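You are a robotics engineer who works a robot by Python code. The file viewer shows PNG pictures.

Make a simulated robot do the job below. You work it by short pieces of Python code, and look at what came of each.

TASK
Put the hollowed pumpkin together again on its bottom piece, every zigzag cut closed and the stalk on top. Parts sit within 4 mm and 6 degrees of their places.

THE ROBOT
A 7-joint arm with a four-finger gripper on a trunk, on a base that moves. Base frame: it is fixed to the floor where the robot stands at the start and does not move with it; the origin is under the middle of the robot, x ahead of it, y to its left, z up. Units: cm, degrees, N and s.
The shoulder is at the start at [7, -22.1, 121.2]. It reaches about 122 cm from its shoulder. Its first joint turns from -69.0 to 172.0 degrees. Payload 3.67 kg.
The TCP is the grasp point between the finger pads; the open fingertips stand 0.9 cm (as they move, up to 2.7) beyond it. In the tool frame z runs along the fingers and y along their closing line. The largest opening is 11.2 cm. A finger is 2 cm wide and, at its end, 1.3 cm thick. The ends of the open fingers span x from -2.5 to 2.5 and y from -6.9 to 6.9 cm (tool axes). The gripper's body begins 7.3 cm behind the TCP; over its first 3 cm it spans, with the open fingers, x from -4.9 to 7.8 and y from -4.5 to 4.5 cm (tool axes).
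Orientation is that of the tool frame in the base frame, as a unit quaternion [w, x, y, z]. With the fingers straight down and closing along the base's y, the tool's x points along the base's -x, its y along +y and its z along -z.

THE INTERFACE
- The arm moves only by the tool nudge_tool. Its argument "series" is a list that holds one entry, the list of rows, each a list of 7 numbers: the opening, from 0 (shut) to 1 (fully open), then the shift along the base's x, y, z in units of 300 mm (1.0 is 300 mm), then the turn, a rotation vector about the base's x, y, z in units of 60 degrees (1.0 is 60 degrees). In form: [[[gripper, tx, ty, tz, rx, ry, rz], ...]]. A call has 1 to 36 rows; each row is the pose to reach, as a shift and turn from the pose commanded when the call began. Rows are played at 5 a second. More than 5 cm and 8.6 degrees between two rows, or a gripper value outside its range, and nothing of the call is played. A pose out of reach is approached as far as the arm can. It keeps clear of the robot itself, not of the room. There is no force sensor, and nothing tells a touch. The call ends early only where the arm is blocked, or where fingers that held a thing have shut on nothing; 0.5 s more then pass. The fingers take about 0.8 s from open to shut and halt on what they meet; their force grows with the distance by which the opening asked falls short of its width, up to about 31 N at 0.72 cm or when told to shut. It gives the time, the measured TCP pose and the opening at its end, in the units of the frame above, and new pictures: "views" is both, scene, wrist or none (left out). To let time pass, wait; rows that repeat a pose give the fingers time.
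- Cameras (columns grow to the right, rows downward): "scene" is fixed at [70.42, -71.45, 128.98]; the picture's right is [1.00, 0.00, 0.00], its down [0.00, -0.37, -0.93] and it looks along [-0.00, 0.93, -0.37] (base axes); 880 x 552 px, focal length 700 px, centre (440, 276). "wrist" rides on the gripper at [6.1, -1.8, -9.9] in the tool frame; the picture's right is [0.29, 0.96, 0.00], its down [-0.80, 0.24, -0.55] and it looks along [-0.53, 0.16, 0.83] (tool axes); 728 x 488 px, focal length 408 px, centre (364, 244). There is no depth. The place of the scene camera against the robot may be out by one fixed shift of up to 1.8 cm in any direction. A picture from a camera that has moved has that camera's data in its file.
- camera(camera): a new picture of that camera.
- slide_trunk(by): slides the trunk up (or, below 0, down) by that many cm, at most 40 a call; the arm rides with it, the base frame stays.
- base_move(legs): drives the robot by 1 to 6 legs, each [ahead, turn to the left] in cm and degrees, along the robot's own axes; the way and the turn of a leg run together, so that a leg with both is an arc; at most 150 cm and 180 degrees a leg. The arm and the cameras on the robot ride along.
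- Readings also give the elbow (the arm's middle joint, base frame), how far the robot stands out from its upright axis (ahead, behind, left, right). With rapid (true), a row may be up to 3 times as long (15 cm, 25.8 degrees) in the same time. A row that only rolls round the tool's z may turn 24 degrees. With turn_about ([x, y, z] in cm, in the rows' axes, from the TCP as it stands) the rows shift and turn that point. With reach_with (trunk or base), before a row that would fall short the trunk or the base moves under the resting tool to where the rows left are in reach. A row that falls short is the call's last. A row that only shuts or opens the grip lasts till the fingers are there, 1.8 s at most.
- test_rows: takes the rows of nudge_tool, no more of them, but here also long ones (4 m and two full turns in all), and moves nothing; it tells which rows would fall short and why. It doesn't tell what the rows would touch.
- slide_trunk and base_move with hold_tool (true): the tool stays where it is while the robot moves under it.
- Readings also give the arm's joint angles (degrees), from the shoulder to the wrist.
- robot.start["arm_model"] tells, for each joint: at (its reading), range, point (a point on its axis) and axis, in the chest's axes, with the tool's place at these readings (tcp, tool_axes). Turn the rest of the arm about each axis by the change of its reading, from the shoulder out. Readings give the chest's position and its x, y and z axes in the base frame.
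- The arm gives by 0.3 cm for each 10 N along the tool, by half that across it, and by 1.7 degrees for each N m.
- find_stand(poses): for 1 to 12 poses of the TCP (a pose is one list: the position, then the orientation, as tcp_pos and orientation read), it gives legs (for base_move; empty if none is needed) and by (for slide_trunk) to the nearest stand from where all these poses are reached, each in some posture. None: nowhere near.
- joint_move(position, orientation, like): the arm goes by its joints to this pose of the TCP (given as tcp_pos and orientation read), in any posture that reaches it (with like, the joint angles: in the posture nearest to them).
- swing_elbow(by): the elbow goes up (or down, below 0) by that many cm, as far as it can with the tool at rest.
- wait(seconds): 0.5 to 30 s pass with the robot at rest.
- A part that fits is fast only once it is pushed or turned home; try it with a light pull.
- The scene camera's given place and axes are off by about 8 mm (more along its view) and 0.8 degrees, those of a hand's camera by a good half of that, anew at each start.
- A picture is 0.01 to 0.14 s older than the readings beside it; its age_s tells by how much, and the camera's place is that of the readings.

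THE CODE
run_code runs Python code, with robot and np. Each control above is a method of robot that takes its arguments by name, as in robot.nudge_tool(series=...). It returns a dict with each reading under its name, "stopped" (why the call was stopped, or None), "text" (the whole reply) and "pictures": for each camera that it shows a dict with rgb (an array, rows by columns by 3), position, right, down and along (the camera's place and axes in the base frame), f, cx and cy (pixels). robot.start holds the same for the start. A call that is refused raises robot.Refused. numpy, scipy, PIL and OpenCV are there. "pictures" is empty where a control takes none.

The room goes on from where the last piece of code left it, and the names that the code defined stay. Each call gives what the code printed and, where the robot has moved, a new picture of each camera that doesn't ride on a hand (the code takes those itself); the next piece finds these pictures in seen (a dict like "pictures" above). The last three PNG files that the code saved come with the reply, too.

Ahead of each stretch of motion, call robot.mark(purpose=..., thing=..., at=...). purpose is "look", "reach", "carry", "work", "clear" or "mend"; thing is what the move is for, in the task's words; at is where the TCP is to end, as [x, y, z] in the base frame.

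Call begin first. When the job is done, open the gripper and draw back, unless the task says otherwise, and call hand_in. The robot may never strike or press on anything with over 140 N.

Request:
begin()

```text
The code runs in /workdir/runs/start0.
clock: 0.0
tcp_pos: [50.47, 18.39, 114.74]
orientation: [0.0, 0.0, 1.0, 0.0]
width: 11.19
joint angles: [158.3, -9.2, 45.5, 112.8, -12.8, -46.2, 54.4]
elbow: [28.05, -11.32, 167.53]
trunk travel left (down, up): [-66.0, 18.0]
robot x, y, heading: [0.07, -0.05, -0.2]
stands out: [57.3, 28.0, 30.0, 30.0]
chest position: [0.02, -0.01, 121.27]
chest axes: [[1.0, 0.0, -0.0001], [0.0, 1.0, 0.0001], [0.0001, -0.0001, 1.0]]
at 0 s; pictures: scene
```

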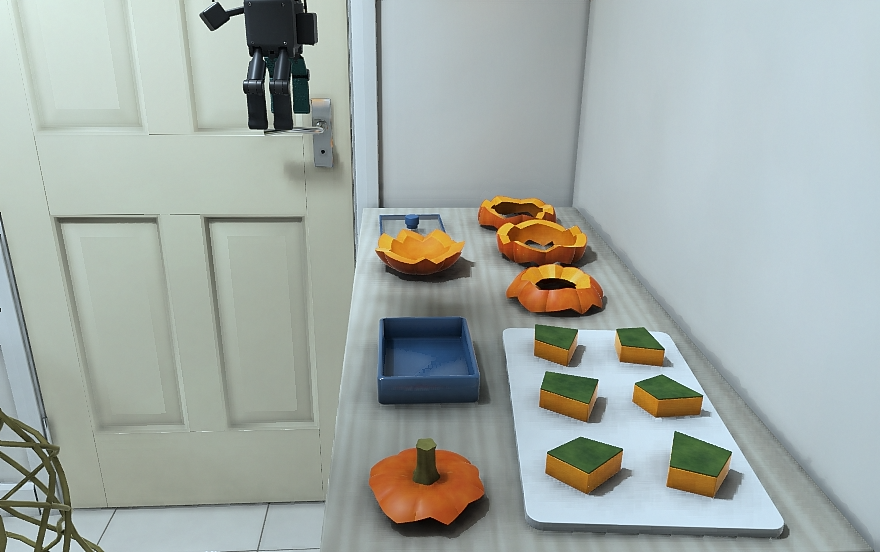

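```python
from PIL import Image
import cv2, json
print(robot.start.keys())
print(robot.start['arm_model'])
p=robot.camera(camera='scene')['pictures']['scene']
print({k:v for k,v in p.items() if k!='rgb'})
S0=p
im=Image.fromarray(p['rgb']); im.save('s0.png')
im.crop((350,180,630,330)).resize((1400,750),Image.LANCZOS).save('a.png')
w=robot.camera(camera='wrist')['pictures']['wrist']
print({k:v for k,v in w.items() if k!='rgb'})
W0=w
Image.fromarray(w['rgb']).save('w0.png')
```

```text
dict_keys(['stopped', 'text', 'clock', 'tcp_pos', 'orientation', 'width', 'joint angles', 'elbow', 'trunk travel left (down, up)', 'robot x, y, heading', 'stands out', 'chest position', 'chest axes', 'pictures', 'arm_model'])
{'at': [158.27, -9.2, 45.47, 112.76, -12.79, -46.21, 54.37], 'range': [[-66.0, 170.0], [-23.0, 147.0], [-147.0, 147.0], [2.0, 144.0], [-164.0, 164.0], [-115.0, 115.0], [-172.0, 172.0]], 'point': [[6.98, -13.61, 0.01], [6.98, -22.14, 0.01], [12.68, -19.64, 14.32], [28.21, -11.25, 46.36], [36.76, -0.7, 38.31], [50.49, 18.46, 15.72], [50.49, 18.46, 10.22]], 'axis': [[0.0, -1.0, 0.0001], [0.929, 0.0, -0.3701], [0.3654, 0.16, 0.917], [-0.7037, 0.6923, 0.1596], [0.4205, 0.5869, -0.6919], [0.813, -0.5822, 0.0002], [0.0003, 0.0001, -1.0]], 'slides': [False, False, False, False, False, False, False], 'tcp': [50.5, 18.46, -6.43], 'tool_axes': [[-1.0, -0.0005, -0.0003], [-0.0005, 1.0, 0.0001], [0.0003, 0.0001, -1.0]]}
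{'position': array([ 70.42, -71.45, 128.98]), 'right': array([1.    , 0.0039, 0.    ]), 'down': array([ 0.0014, -0.3658, -0.9307]), 'along': array([-0.0036,  0.9307, -0.3658]), 'f': 700.4, 'cx': 440.0, 'cy': 276.0, 'age_s': 0.096}
{'position': array([ 44.44,  16.5 , 124.83]), 'right': array([-0.2891,  0.9573, -0.0013]), 'down': array([0.7962, 0.2412, 0.5549]), 'along': array([ 0.5316,  0.1594, -0.8318]), 'f': 408.1, 'cx': 364.0, 'cy': 244.0, 'age_s': 0.105}
at 0 s; pictures: s0.png, a.png, w0.png
```

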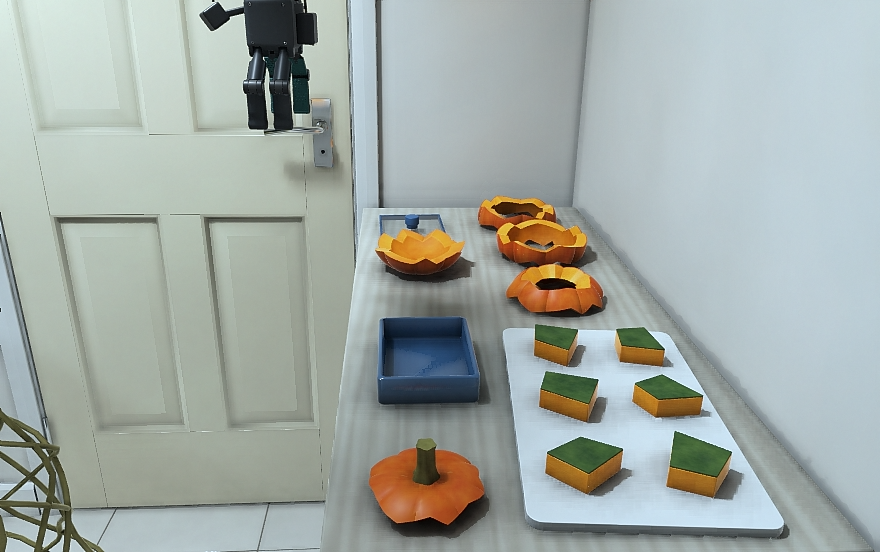

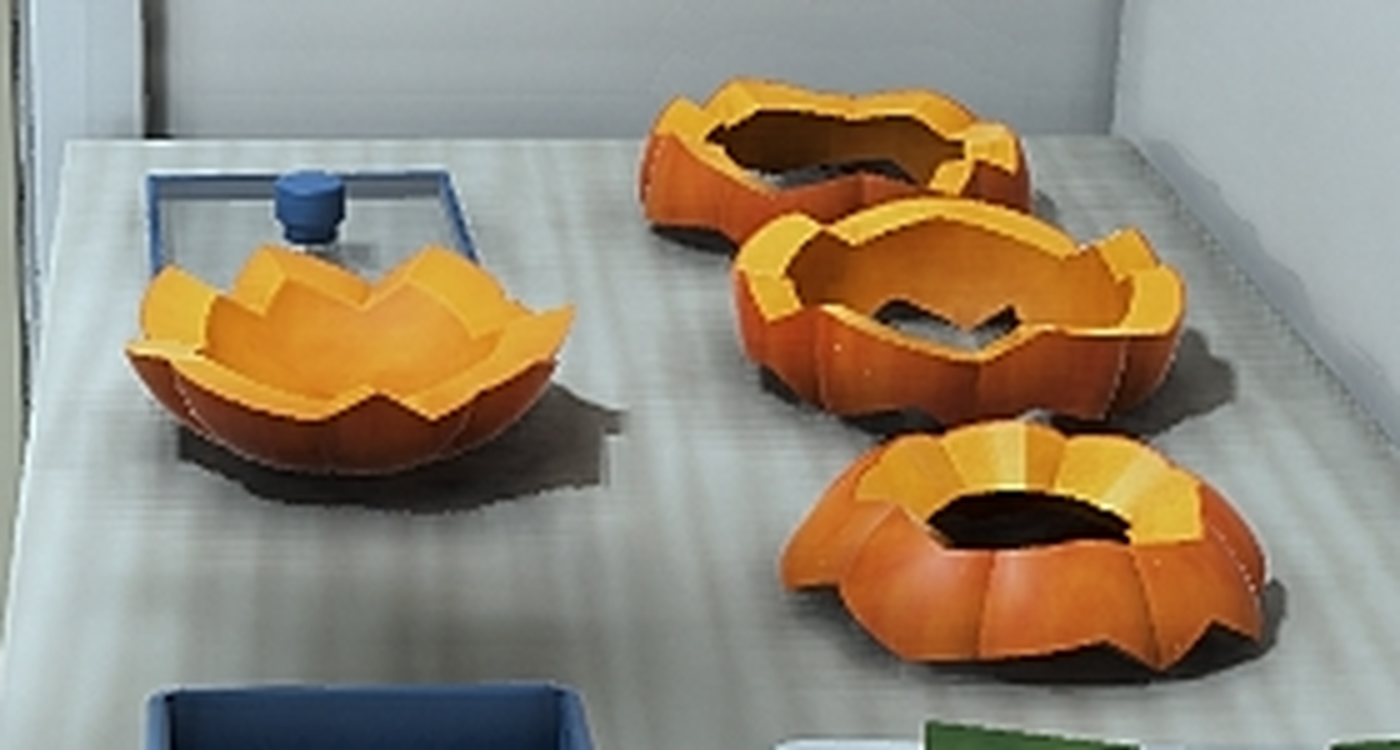

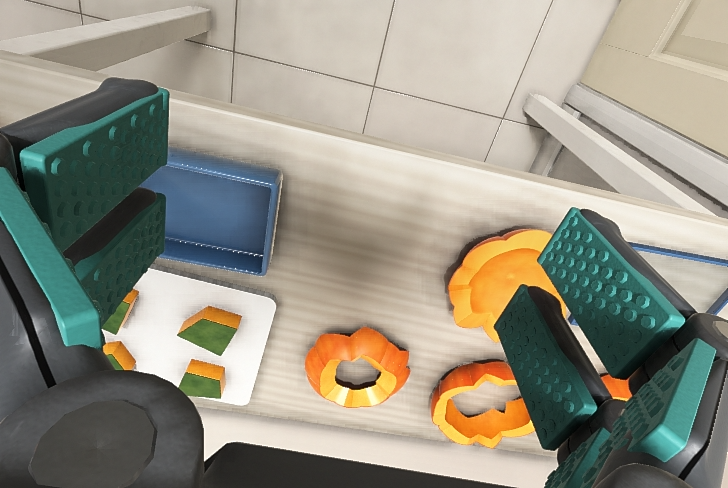

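```python
from scipy.spatial.transform import Rotation as Rot
def ray(c,u,v):
    d=np.array(c['along'])+np.array(c['right'])*(u-c['cx'])/c['f']+np.array(c['down'])*(v-c['cy'])/c['f']
    return d/np.linalg.norm(d)
def proj(c,P):
    d=np.asarray(P,float)-c['position']
    z=d@c['along']
    return np.stack([c['cx']+c['f']*(d@c['right'])/z,c['cy']+c['f']*(d@c['down'])/z],-1)
def onz(c,u,v,z):
    d=ray(c,u,v); return c['position']+d*(z-c['position'][2])/d[2]
def tri(obs):
    A=np.zeros((3,3));b=np.zeros(3)
    for c,u,v in obs:
        d=ray(c,u,v);M=np.eye(3)-np.outer(d,d);A+=M;b+=M@c['position']
    P=np.linalg.solve(A,b)
    return P,[np.round(proj(c,P)-[u,v],1) for c,u,v in obs]
np.set_printoptions(precision=2,suppress=True,linewidth=150)
from PIL import ImageDraw
def crop(c,box,s,name,grid=10,rot=False):
    rgb=c['rgb'] if isinstance(c,dict) else c
    x0,y0,x1,y1=box
    im=Image.fromarray(rgb).crop(box).resize(((x1-x0)*s,(y1-y0)*s),Image.BICUBIC)
    d=ImageDraw.Draw(im)
    if grid:
        for x in range((x0//grid+1)*grid,x1,grid):
            X=(x-x0+.5)*s; d.line([(X,0),(X,8)],fill='red'); d.text((X-8,9),str(x),fill='blue')
        for y in range((y0//grid+1)*grid,y1,grid):
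            Y=(y-y0+.5)*s; d.line([(0,Y),(8,Y)],fill='red'); d.text((10,Y-5),str(y),fill='blue')
    im.save(name); return im
print(tri([(S0,465,318),(W0,268,275)]))
print(tri([(S0,380,319),(W0,281,170)]))
print(tri([(S0,503,329),(W0,277,297)]))
print(tri([(S0,667,333),(W0,249,405)]))
crop(W0,(280,210,640,460),4,'a.png',20)
crop(S0,(350,420,510,540),7,'b.png',10)
```

```text
(array([73.68, 14.3 , 89.42]), [array([ 1.7, -1.5]), array([-0. , -2.7])])
(array([61.8 , 13.55, 89.22]), [array([-2. ,  1.1]), array([0.1, 3.3])])
(array([78.9 , 15.79, 87.  ]), [array([ 1. , -0.9]), array([-0. , -1.5])])
(array([101.48,  15.49,  86.75]), [array([ 1.5, -2.1]), array([ 0.1, -2.4])])
at 0 s; pictures: a.png, b.png
```

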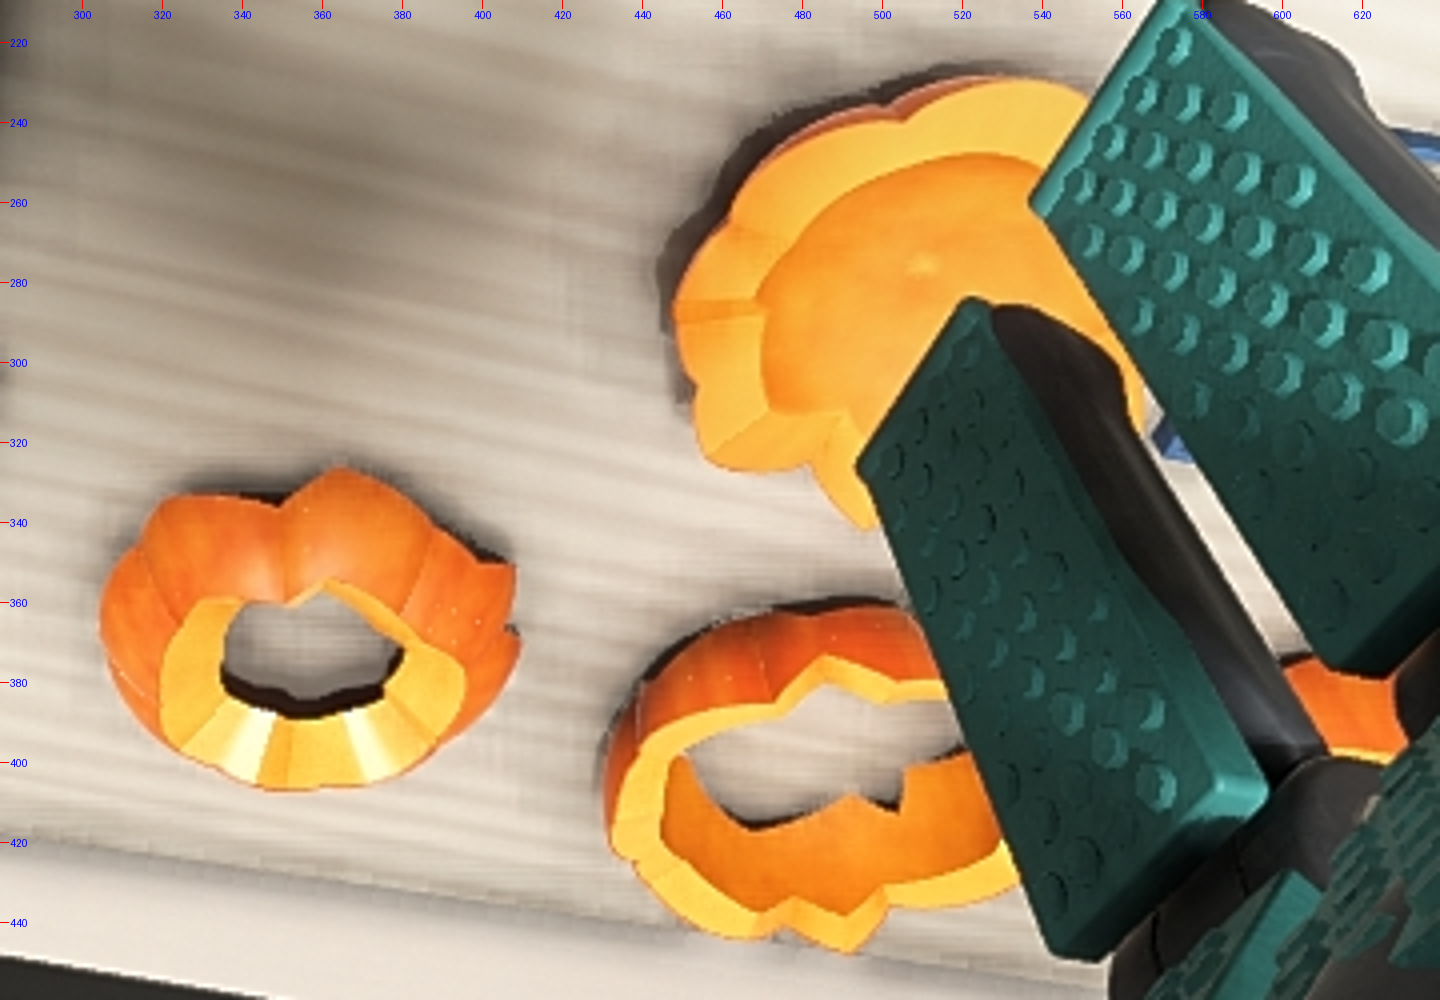

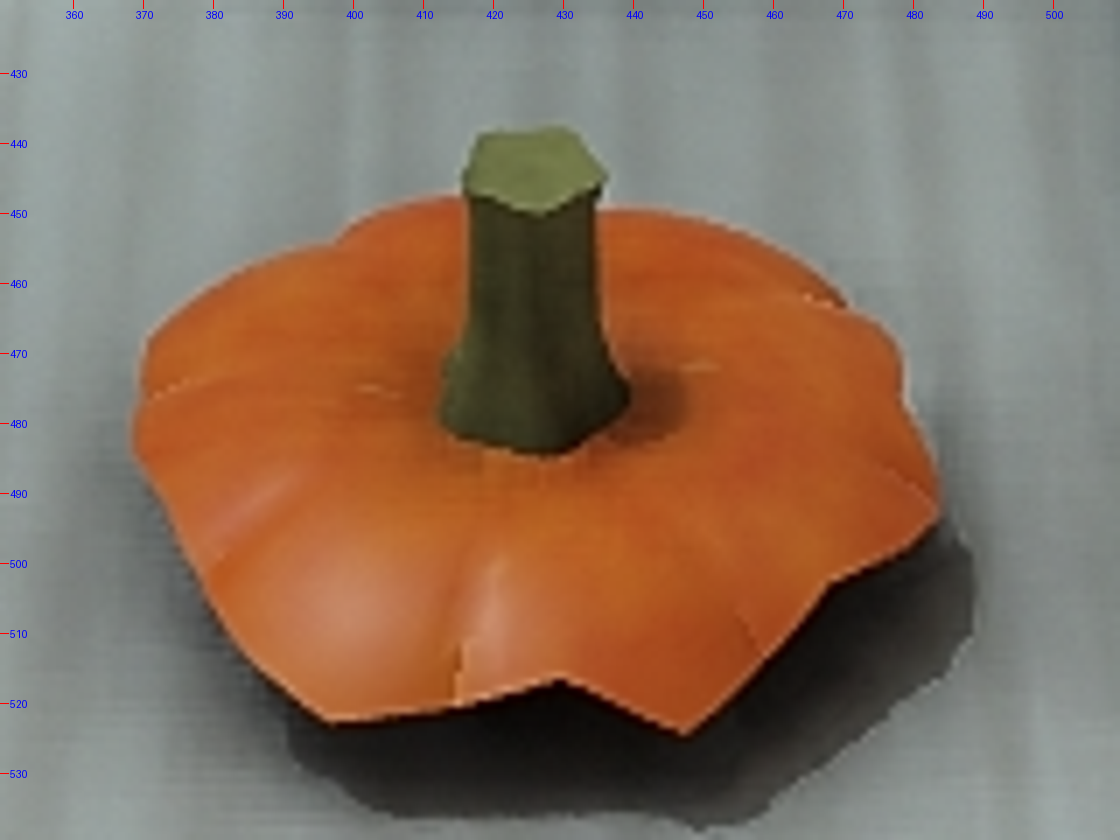

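```python
for n,(u0,u1,v,z) in dict(B=(376,465,250,89),R1=(497,587,241,89),R2=(478,556,214,88),R3=(506,604,296,87),L=(369,484,482,87)).items():
    a=onz(S0,u0,v,z);b=onz(S0,u1,v,z);print(n,(a+b)/2,np.linalg.norm(a-b))
print(onz(S0,363,208,85.5),onz(S0,575,207,85.5),onz(S0,322,550,85.5),onz(S0,860,550,85.5))
def shot(cam,n=6):
    ps=[robot.camera(camera=cam)['pictures'][cam] for i in range(n)]
    c=dict(ps[-1]); c['f32']=np.mean([p['rgb'].astype(np.float32) for p in ps],0); c['rgb']=np.clip(c['f32']+.5,0,255).astype(np.uint8)
    return c
S0=shot('scene',8);W0=shot('wrist',6)
crop(S0,(465,185,615,325),9,'a.png',10)
crop(S0,(365,205,485,290),11,'b.png',10)
```

```text
B [66.62 42.51 89.  ] 15.336735025309473
R1 [88.2  47.45 89.  ] 16.089961456321138
R2 [85.78 67.87 88.  ] 16.10285787651772
R3 [87.61 27.08 87.  ] 14.97004037821961
L [ 68.95 -17.42  87.  ] 10.777869555570572
[52.48 81.01 85.5 ] [100.4   82.01  85.5 ] [ 60.2  -24.57  85.5 ] [105.96 -24.39  85.5 ]
at 0 s; pictures: a.png, b.png
```

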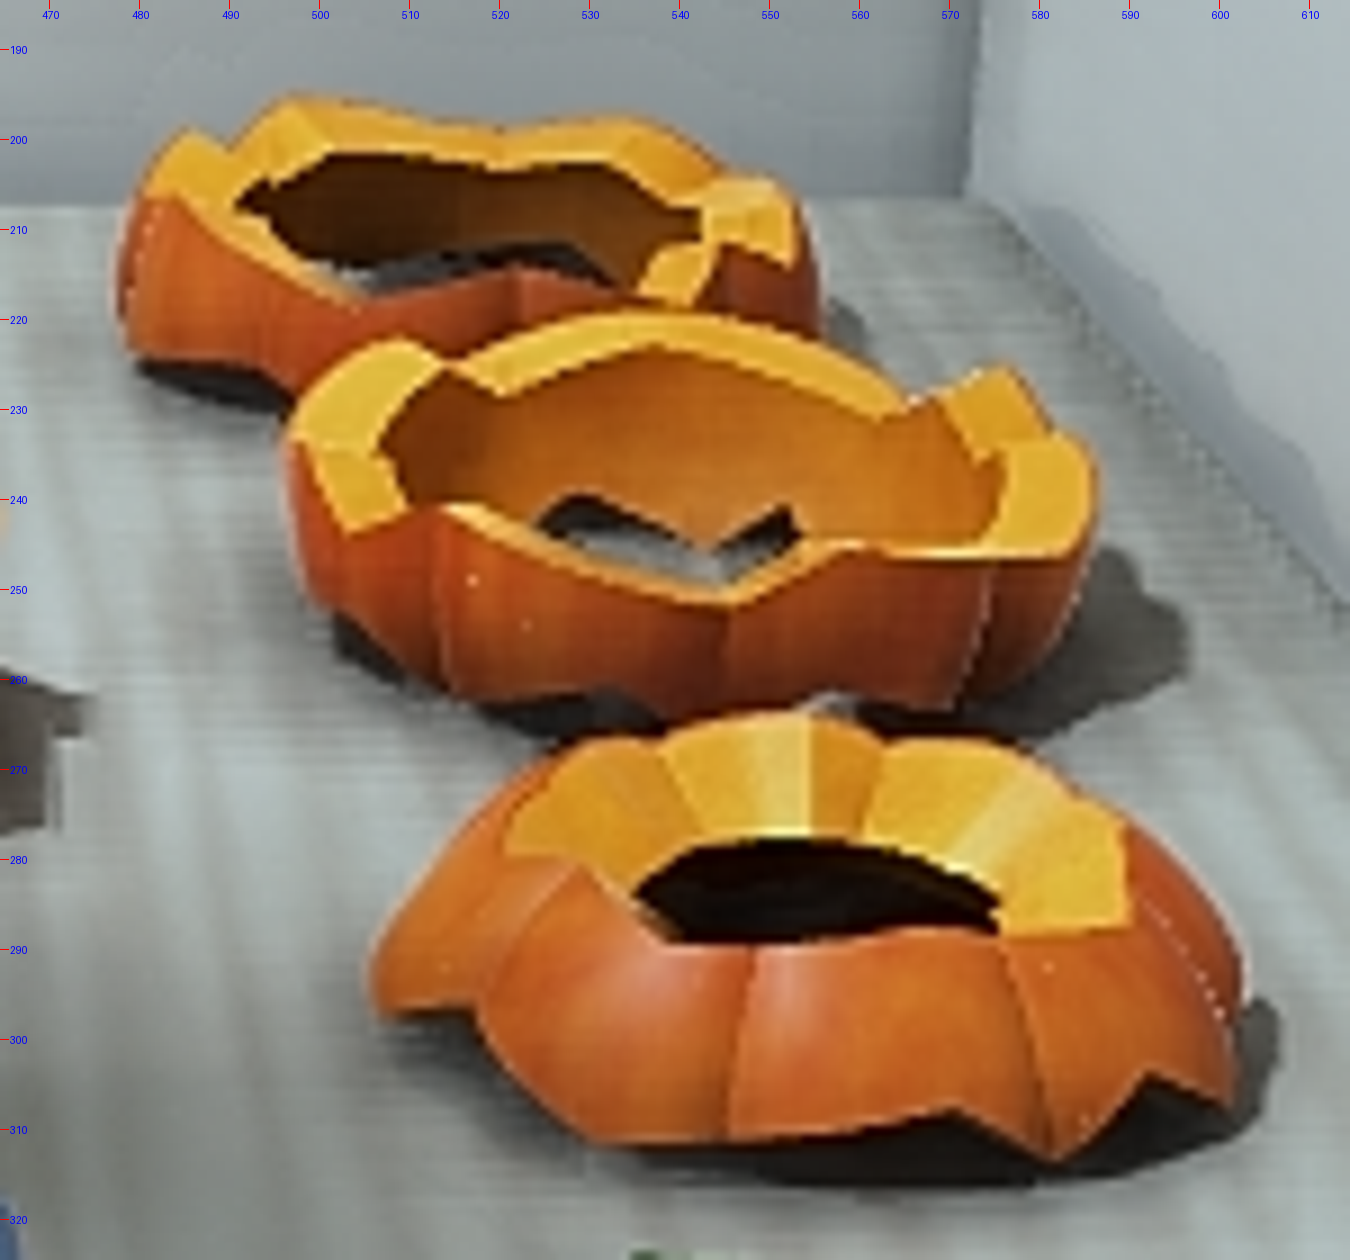

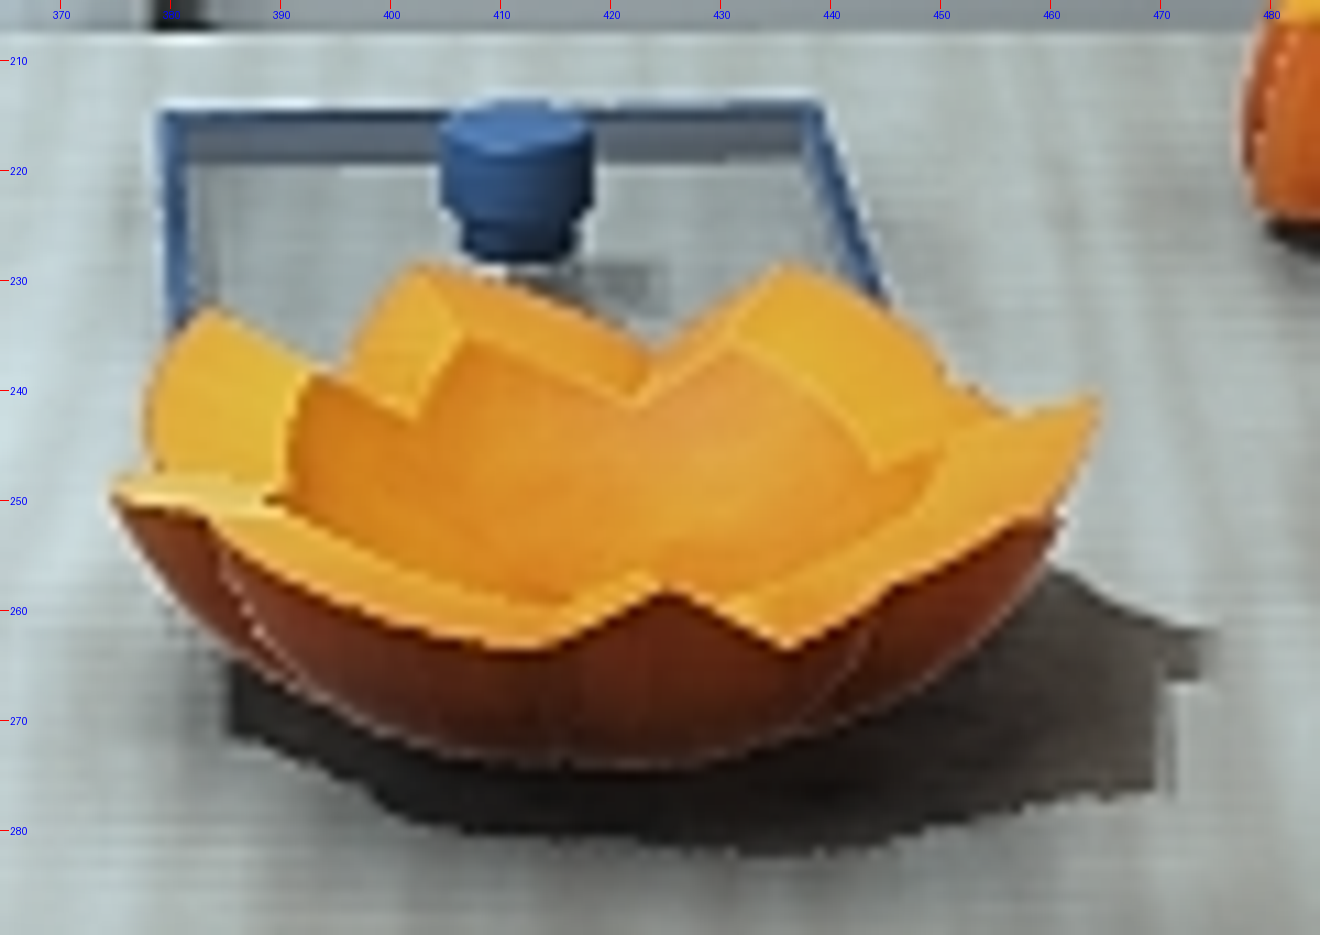

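```python
def Rq(q): return Rot.from_quat([q[1],q[2],q[3],q[0]])
def qR(R):
    q=R.as_quat(); return [float(q[3]),float(q[0]),float(q[1]),float(q[2])]
RD=Rq([0,0,1,0])
def Rz(a): return Rot.from_euler('z',a,degrees=True)
poses=[[86,70,90]+qR(RD),[92,47,90]+qR(RD),[95,27,90]+qR(RD),[69,-17,91]+qR(RD),[66,42,105]+qR(RD)]
print(robot.find_stand(poses=poses)['text'])
AM=robot.start['arm_model']
aAt=np.array(AM['at']);aRg=np.array(AM['range']);aP=np.array(AM['point']);aA=np.array(AM['axis']);aA/=np.linalg.norm(aA,axis=1)[:,None]
def fk(q):
    R=np.eye(3);t=np.zeros(3);el=None
    for i in range(7):
        Ri=Rot.from_rotvec(aA[i]*np.radians(q[i]-aAt[i])).as_matrix()
        if i==3: el=R@aP[3]+t
        t=R@(aP[i]-Ri@aP[i])+t;R=R@Ri
    return R@np.array(AM['tcp'])+t,R@np.array(AM['tool_axes']).T,el
from scipy.optimize import least_squares
def ik(p,R,stand,q0):
    x,y,h,z=stand
    Ri=Rz(-h); pc=Ri.apply(np.array(p)-[x,y,z]); Rc=(Ri*R).as_matrix()
    def f(q):
        a,b,e=fk(q)
        return np.r_[a-pc,20*Rot.from_matrix(b@Rc.T).as_rotvec(),0.002*(q-q0)]
    r=least_squares(f,np.clip(q0,aRg[:,0]+1,aRg[:,1]-1),bounds=(aRg[:,0],aRg[:,1]))
    return r.x,np.linalg.norm(r.fun[:6])
for st in [(16.4,11.5,35,121.3),(14,12,40,121.3)]:
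    for p in poses:
        print(p[:3],*ik(p[:3],RD,st,aAt))
```

```text
legs: [[0.0, 45.0], [42.43, 0.0], [0.0, -45.0]]
by: 0.0
[86, 70, 90] [113.53 -11.15  20.32  62.47 -17.99 -52.75  64.46] 0.001153645098338237
[92, 47, 90] [124.67   3.46  12.62  89.41 -20.3  -37.89  55.73] 0.00028274335286338533
[95, 27, 90] [131.94  16.29   2.56 103.53 -26.01 -30.19  47.32] 0.00034305612573379404
[69, -17, 91] [158.7   29.92 -52.04 144.   -44.81   0.03  22.04] 0.05338957430803167
[66, 42, 105] [153.59  -4.75  20.67 122.31  -9.58 -31.69  63.79] 0.00032613425485442056
[86, 70, 90] [114.22  -4.83  17.86  64.98 -18.39 -51.44  63.55] 0.0010146307724128534
[92, 47, 90] [125.37   9.46   8.97  90.18 -21.24 -37.59  54.65] 0.00026075903680756123
[95, 27, 90] [133.49  21.99  -2.1  103.22 -26.99 -30.59  45.93] 0.0003723771018492513
[69, -17, 91] [148.95  25.5  -59.61 141.66 -95.56  15.04  73.97] 0.006851211049967618
[66, 42, 105] [153.78  -0.73  14.4  123.68 -11.   -31.14  62.72] 0.00035817124592285815
at 0 s; pictures: scene
```

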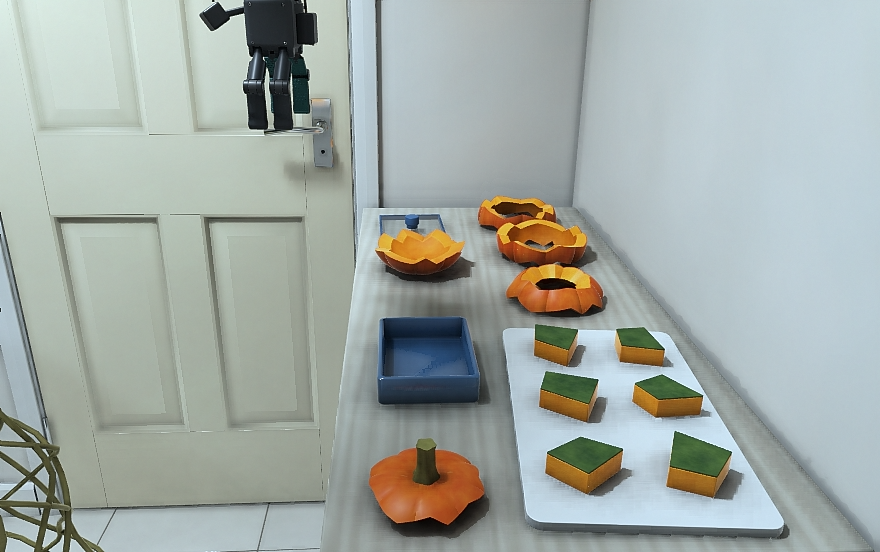

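```python
from scipy.spatial.transform import Slerp
cur=dict(p=np.array(robot.start['tcp_pos'],float),R=Rq(robot.start['orientation']),g=1.0)
last=robot.start
def mkrows(wps,step=3.5,astep=7.5,ease=True):
    # wps: list of (p,R,g); piecewise path, eased at both ends
    P=[cur['p']]+[np.array(w[0],float) for w in wps];RR=[cur['R']]+[w[1] for w in wps];G=[cur['g']]+[w[2] for w in wps]
    L=[max(np.linalg.norm(P[i+1]-P[i])/step,np.degrees((RR[i+1]*RR[i].inv()).magnitude())/astep,1e-3) for i in range(len(wps))]
    S=np.r_[0,np.cumsum(L)]
    n=max(1,int(np.ceil(S[-1]+(1.0 if ease else 0))))
    wt=np.ones(n)
    if ease and n>=3: wt[0]=wt[-1]=0.5
    ss=np.cumsum(wt)/wt.sum()*S[-1]
    sl=Slerp(S,Rot.concatenate(RR));rows=[]
    for s in ss:
        s=min(s,S[-1])
        p=np.array([np.interp(s,S,np.array(P)[:,k]) for k in range(3)]);R=sl(s);g=np.interp(s,S,G)
        rows.append([float(g)]+[float(x) for x in (p-cur['p'])/30]+[float(x) for x in np.degrees((R*cur['R'].inv()).as_rotvec())/60])
    return rows
def report(r):
    print('t',r['clock'],'stopped',r['stopped'],'tcp',r['tcp_pos'],'cmd',cur['p'],'dR',np.degrees((Rq(r['orientation'])*cur['R'].inv()).as_rotvec()),'w',r['width'],'q',r['joint angles'])
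def go(wps,**k):
    global last
    rows=mkrows(wps,**k)
    r=robot.nudge_tool(series=[rows]);last=r
    cur.update(p=np.array(wps[-1][0],float),R=wps[-1][1],g=wps[-1][2])
    report(r)
    if r['stopped']: print(r['text'])
    return r
V={'S0':S0,'W0':W0}
W0['tp']=np.array(robot.start['tcp_pos']);W0['tR']=Rq(robot.start['orientation'])
def wshot(name,n=5):
    c=shot('wrist',n);c['tp']=np.array(last['tcp_pos']);c['tR']=Rq(last['orientation']);c['cp']=cur['p'].copy();c['cR']=cur['R'];c['w']=last['width'];V[name]=c
    Image.fromarray(c['rgb']).resize((1456,976),Image.BICUBIC).save(name+'.png');return c
wp=[([61,41.5,100],RD,1.0)]
print(robot.test_rows(series=[mkrows(wp)])['text'])
robot.mark(purpose='reach',thing='lowest pumpkin ring, by way of the bottom piece',at=[61,41.5,100])
go(wp);c=wshot('W1')
```

```text
every row is in reach
t 2.5 stopped None tcp [61.06, 41.68, 100.02] cmd [ 61.   41.5 100. ] dR [-0.11  0.11  0.  ] w 11.19 q [117.8, -20.7, 60.3, 75.2, -50.2, -63.3, 78.8]
at 2 s; pictures: scene, W1.png
```

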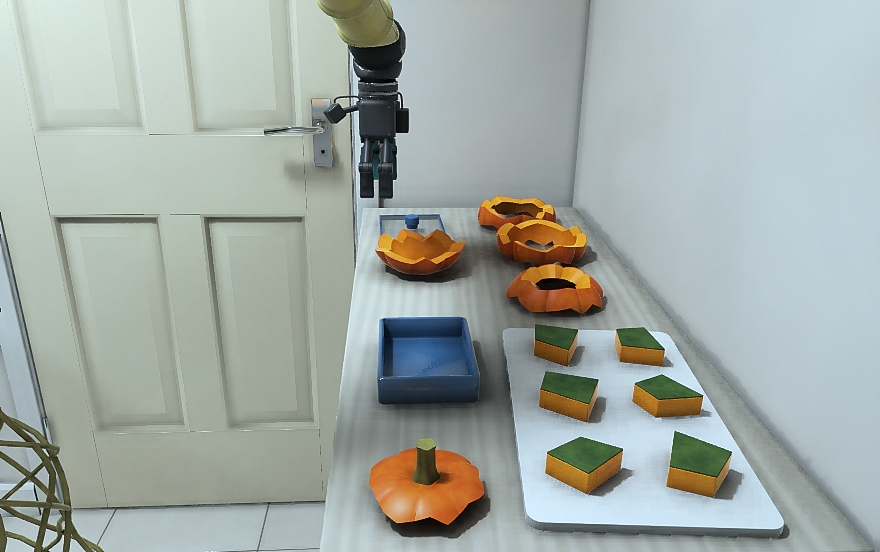

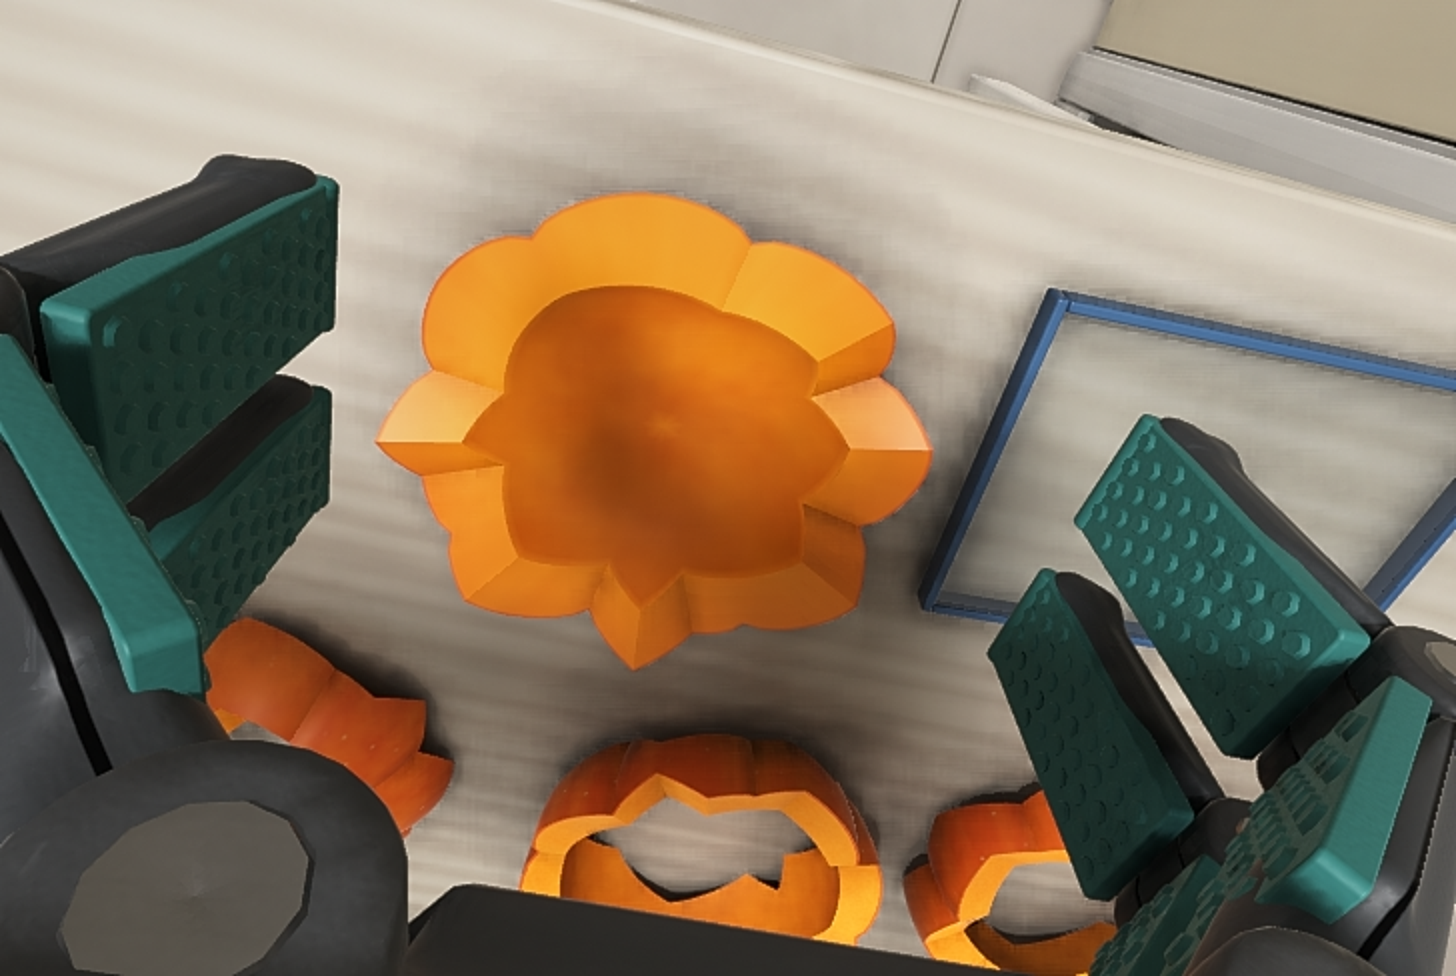

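```python
V['S1']=shot('scene',4);V['S1']['tp']=np.array(last['tcp_pos']);V['S1']['tR']=Rq(last['orientation'])
robot.mark(purpose='reach',thing='lowest pumpkin ring',at=[61,41.5,100])
r=robot.base_move(legs=[[0,45],[16,0]],hold_tool=True);last=r;print(r['text'])
c=wshot('W1b')
```

```text
clock: 13.0
tcp_pos: [61.15, 41.57, 99.9]
orientation: [0.001, -0.001, 1.0, 0.001]
width: 11.19
joint angles: [141.9, 25.3, 28.0, 128.7, -62.0, -41.6, 109.6]
elbow: [68.91, 9.24, 156.58]
trunk travel left (down, up): [-66.0, 18.0]
robot x, y, heading: [11.48, 11.55, 45.1]
stands out: [63.6, 28.0, 30.0, 51.9]
chest position: [11.4, 11.44, 121.33]
chest axes: [[0.7023, 0.7119, -0.0006], [-0.7119, 0.7023, 0.0002], [0.0006, 0.0003, 1.0]]
at 13 s; pictures: scene, W1b.png
```

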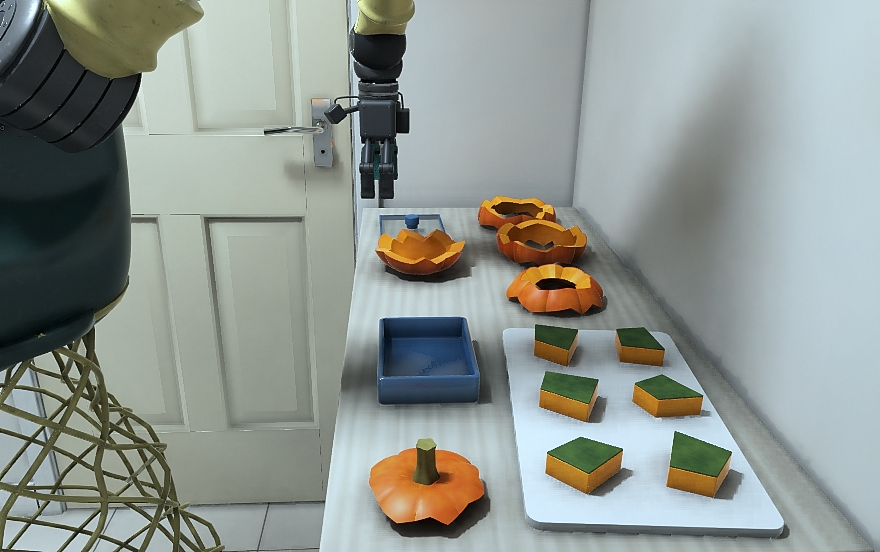

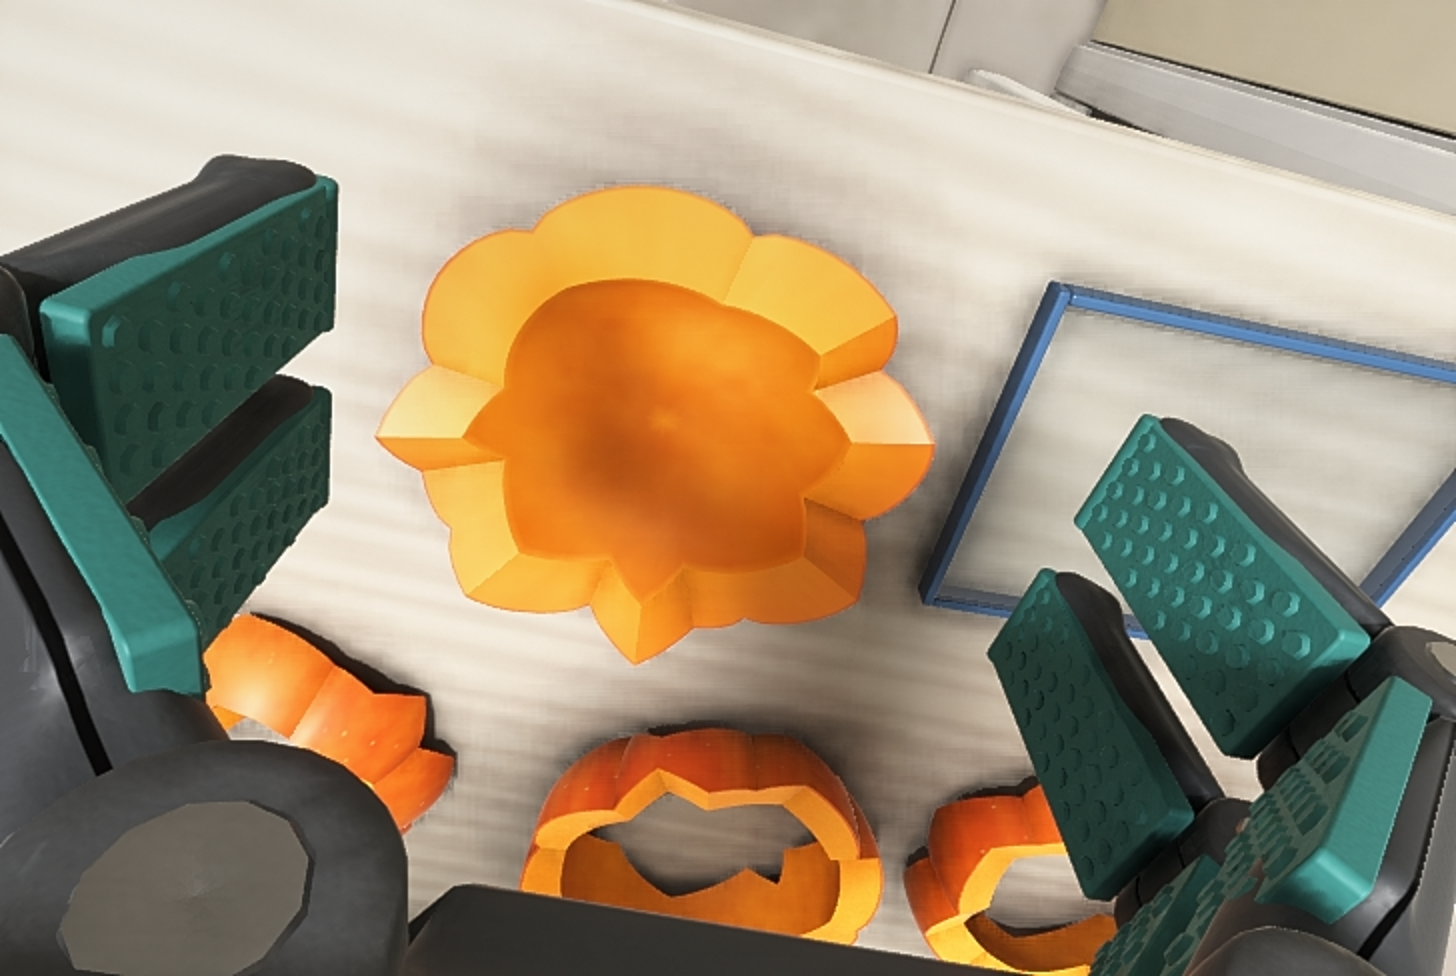

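```python
STAND=(11.4,11.44,45.3,121.33)
cur['p']=np.array([61.08,41.55,99.95])
robot.mark(purpose='reach',thing='lowest pumpkin ring',at=[83,46.5,101])
go([([72,44,101],RD,1.0)]);c=wshot('W2')
go([([83,46.5,101],RD,1.0)]);c=wshot('W3')
V['S3']=shot('scene',4);V['S3']['tp']=np.array(last['tcp_pos']);V['S3']['tR']=Rq(last['orientation'])
```

```text
t 14.4 stopped None tcp [72.12, 44.06, 100.97] cmd [ 72.  44. 101.] dR [0.34 0.   0.  ] w 11.19 q [138.5, 30.8, 27.5, 116.6, -58.8, -49.0, 95.9]
t 15.9 stopped None tcp [83.1, 46.47, 101.14] cmd [ 83.   46.5 101. ] dR [0.34 0.   0.  ] w 11.19 q [133.0, 33.3, 28.7, 102.1, -55.9, -55.0, 83.5]
at 16 s; pictures: scene, W2.png, W3.png
```

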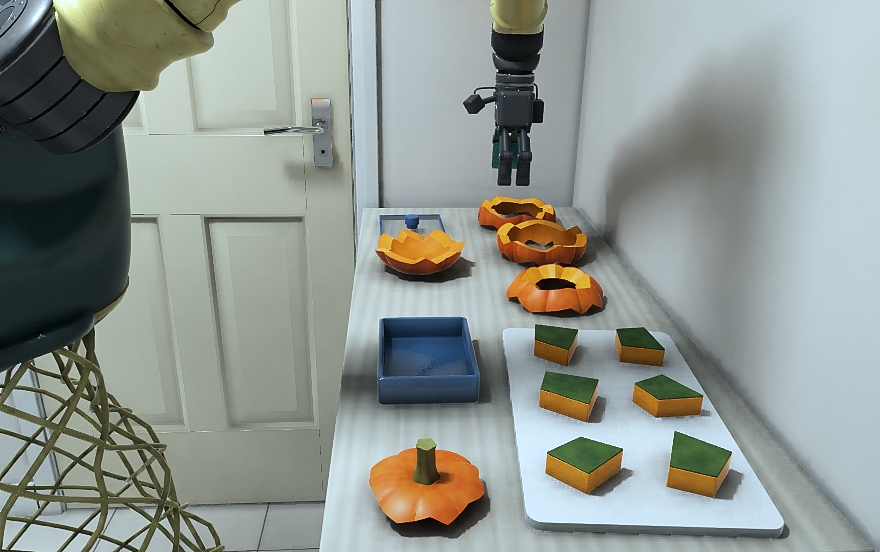

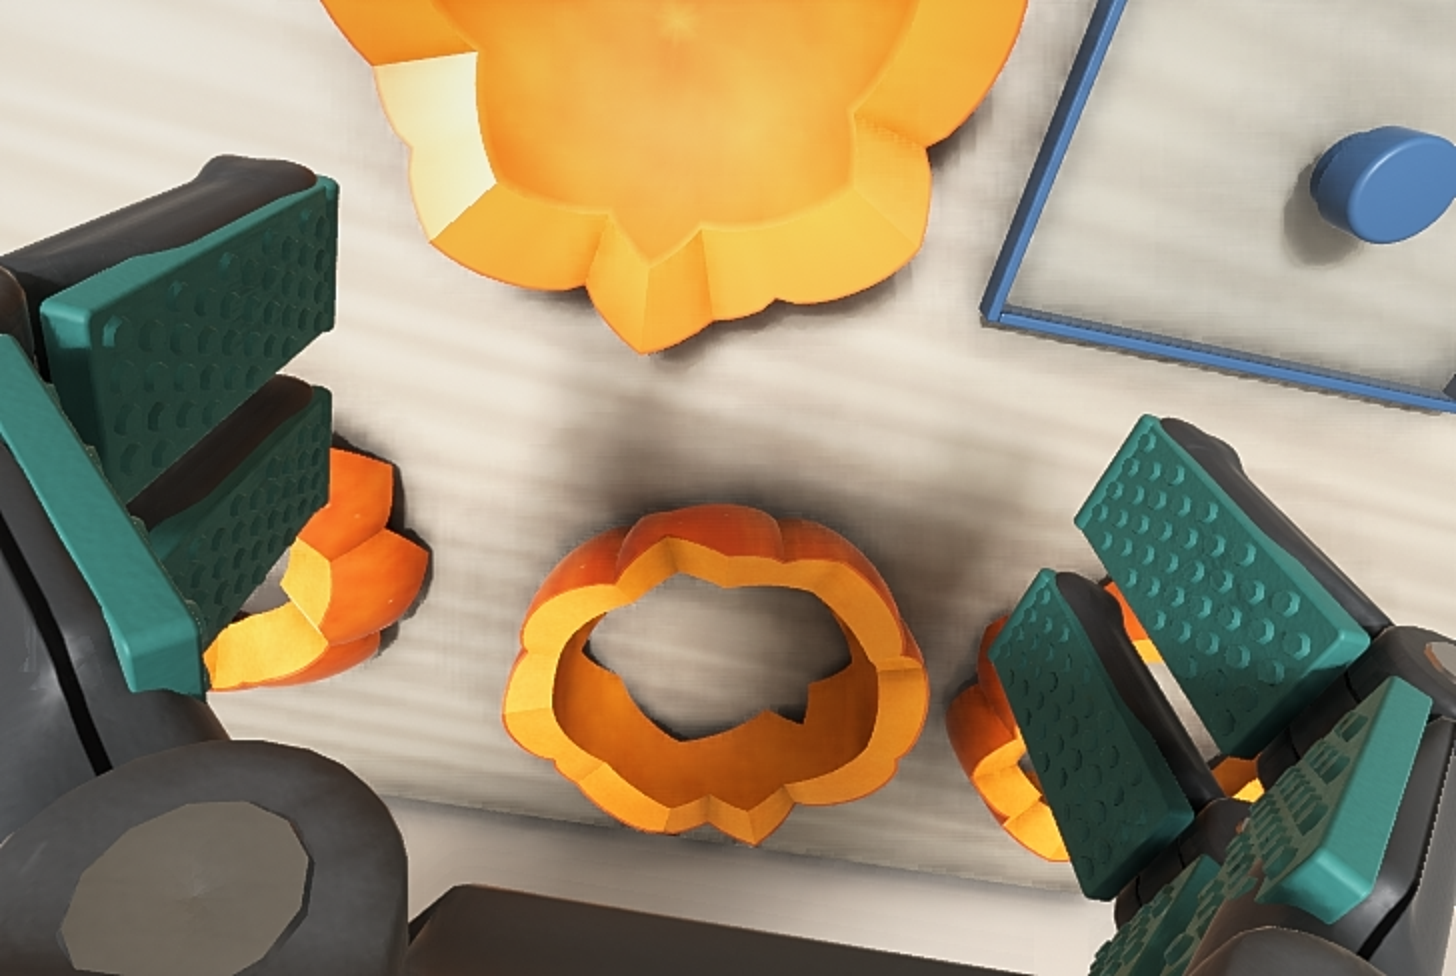

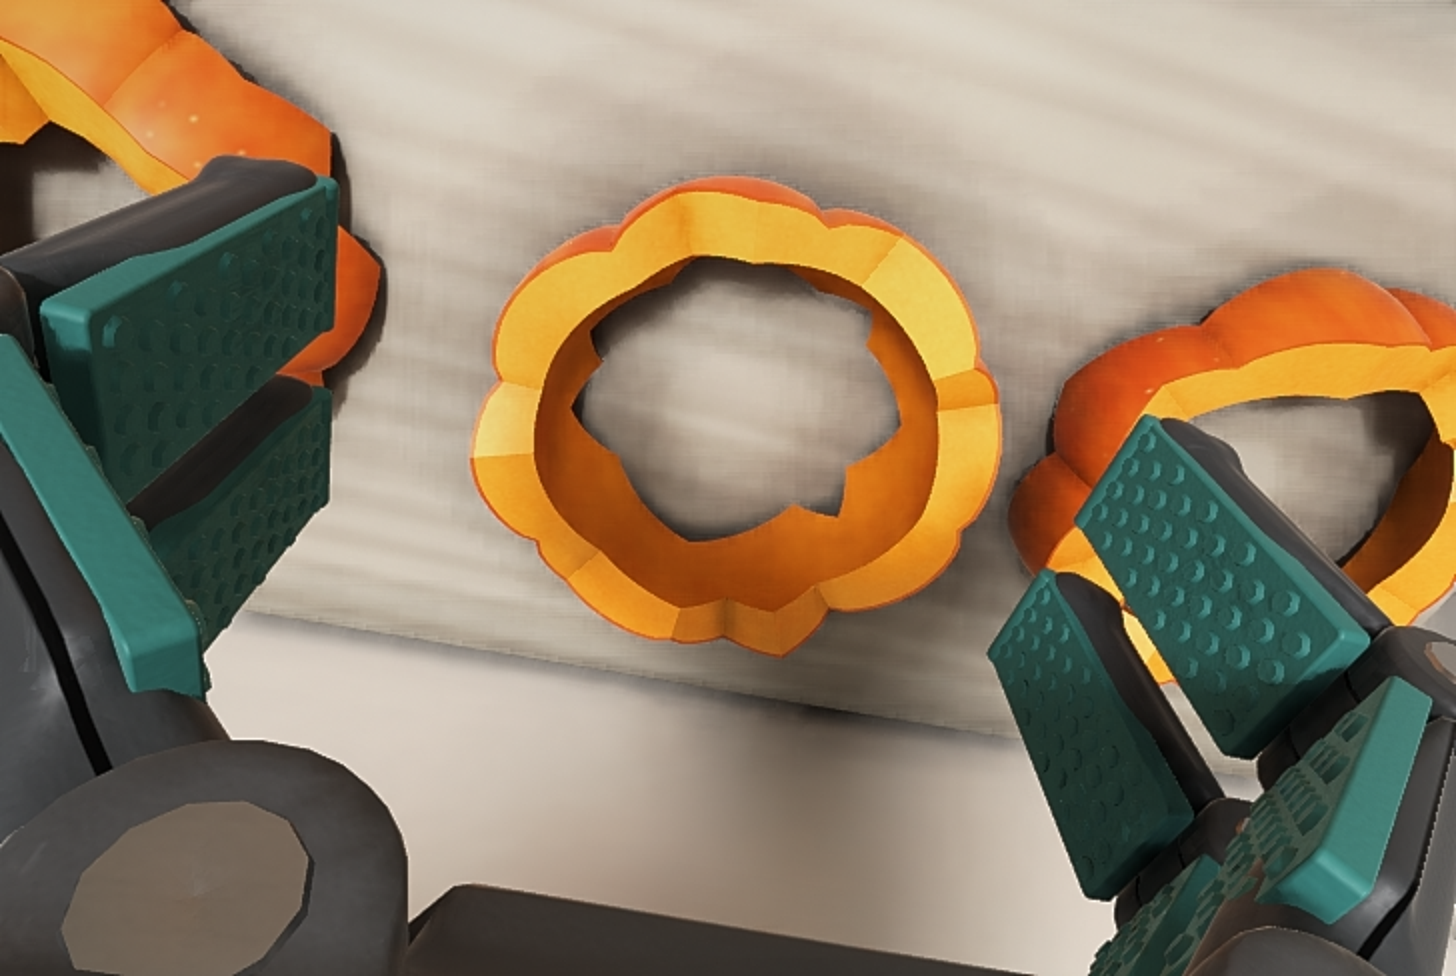

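```python
def crop(c,box,s,name,enh=0):
    rgb=c['f32'] if 'f32' in c else c['rgb'].astype(np.float32)
    x0,y0,x1,y1=box
    a=rgb
    if enh:
        a=a+enh*(cv2.GaussianBlur(a,(0,0),0.8)-cv2.GaussianBlur(a,(0,0),5)).clip(-12,12)
        a=a*0.9
    a=cv2.resize(a[y0:y1,x0:x1],None,fx=s,fy=s,interpolation=cv2.INTER_CUBIC)
    im=Image.fromarray(np.clip(a,0,255).astype(np.uint8));im.save(name);return im
crop(V['W1'],(180,85,480,345),4,'a.png',2)
crop(V['W3'],(220,80,520,340),4,'b.png',2)
crop(V['W2'],(240,240,480,435),5,'c.png',2)
```

```text
at 16 s; pictures: a.png, b.png, c.png
```

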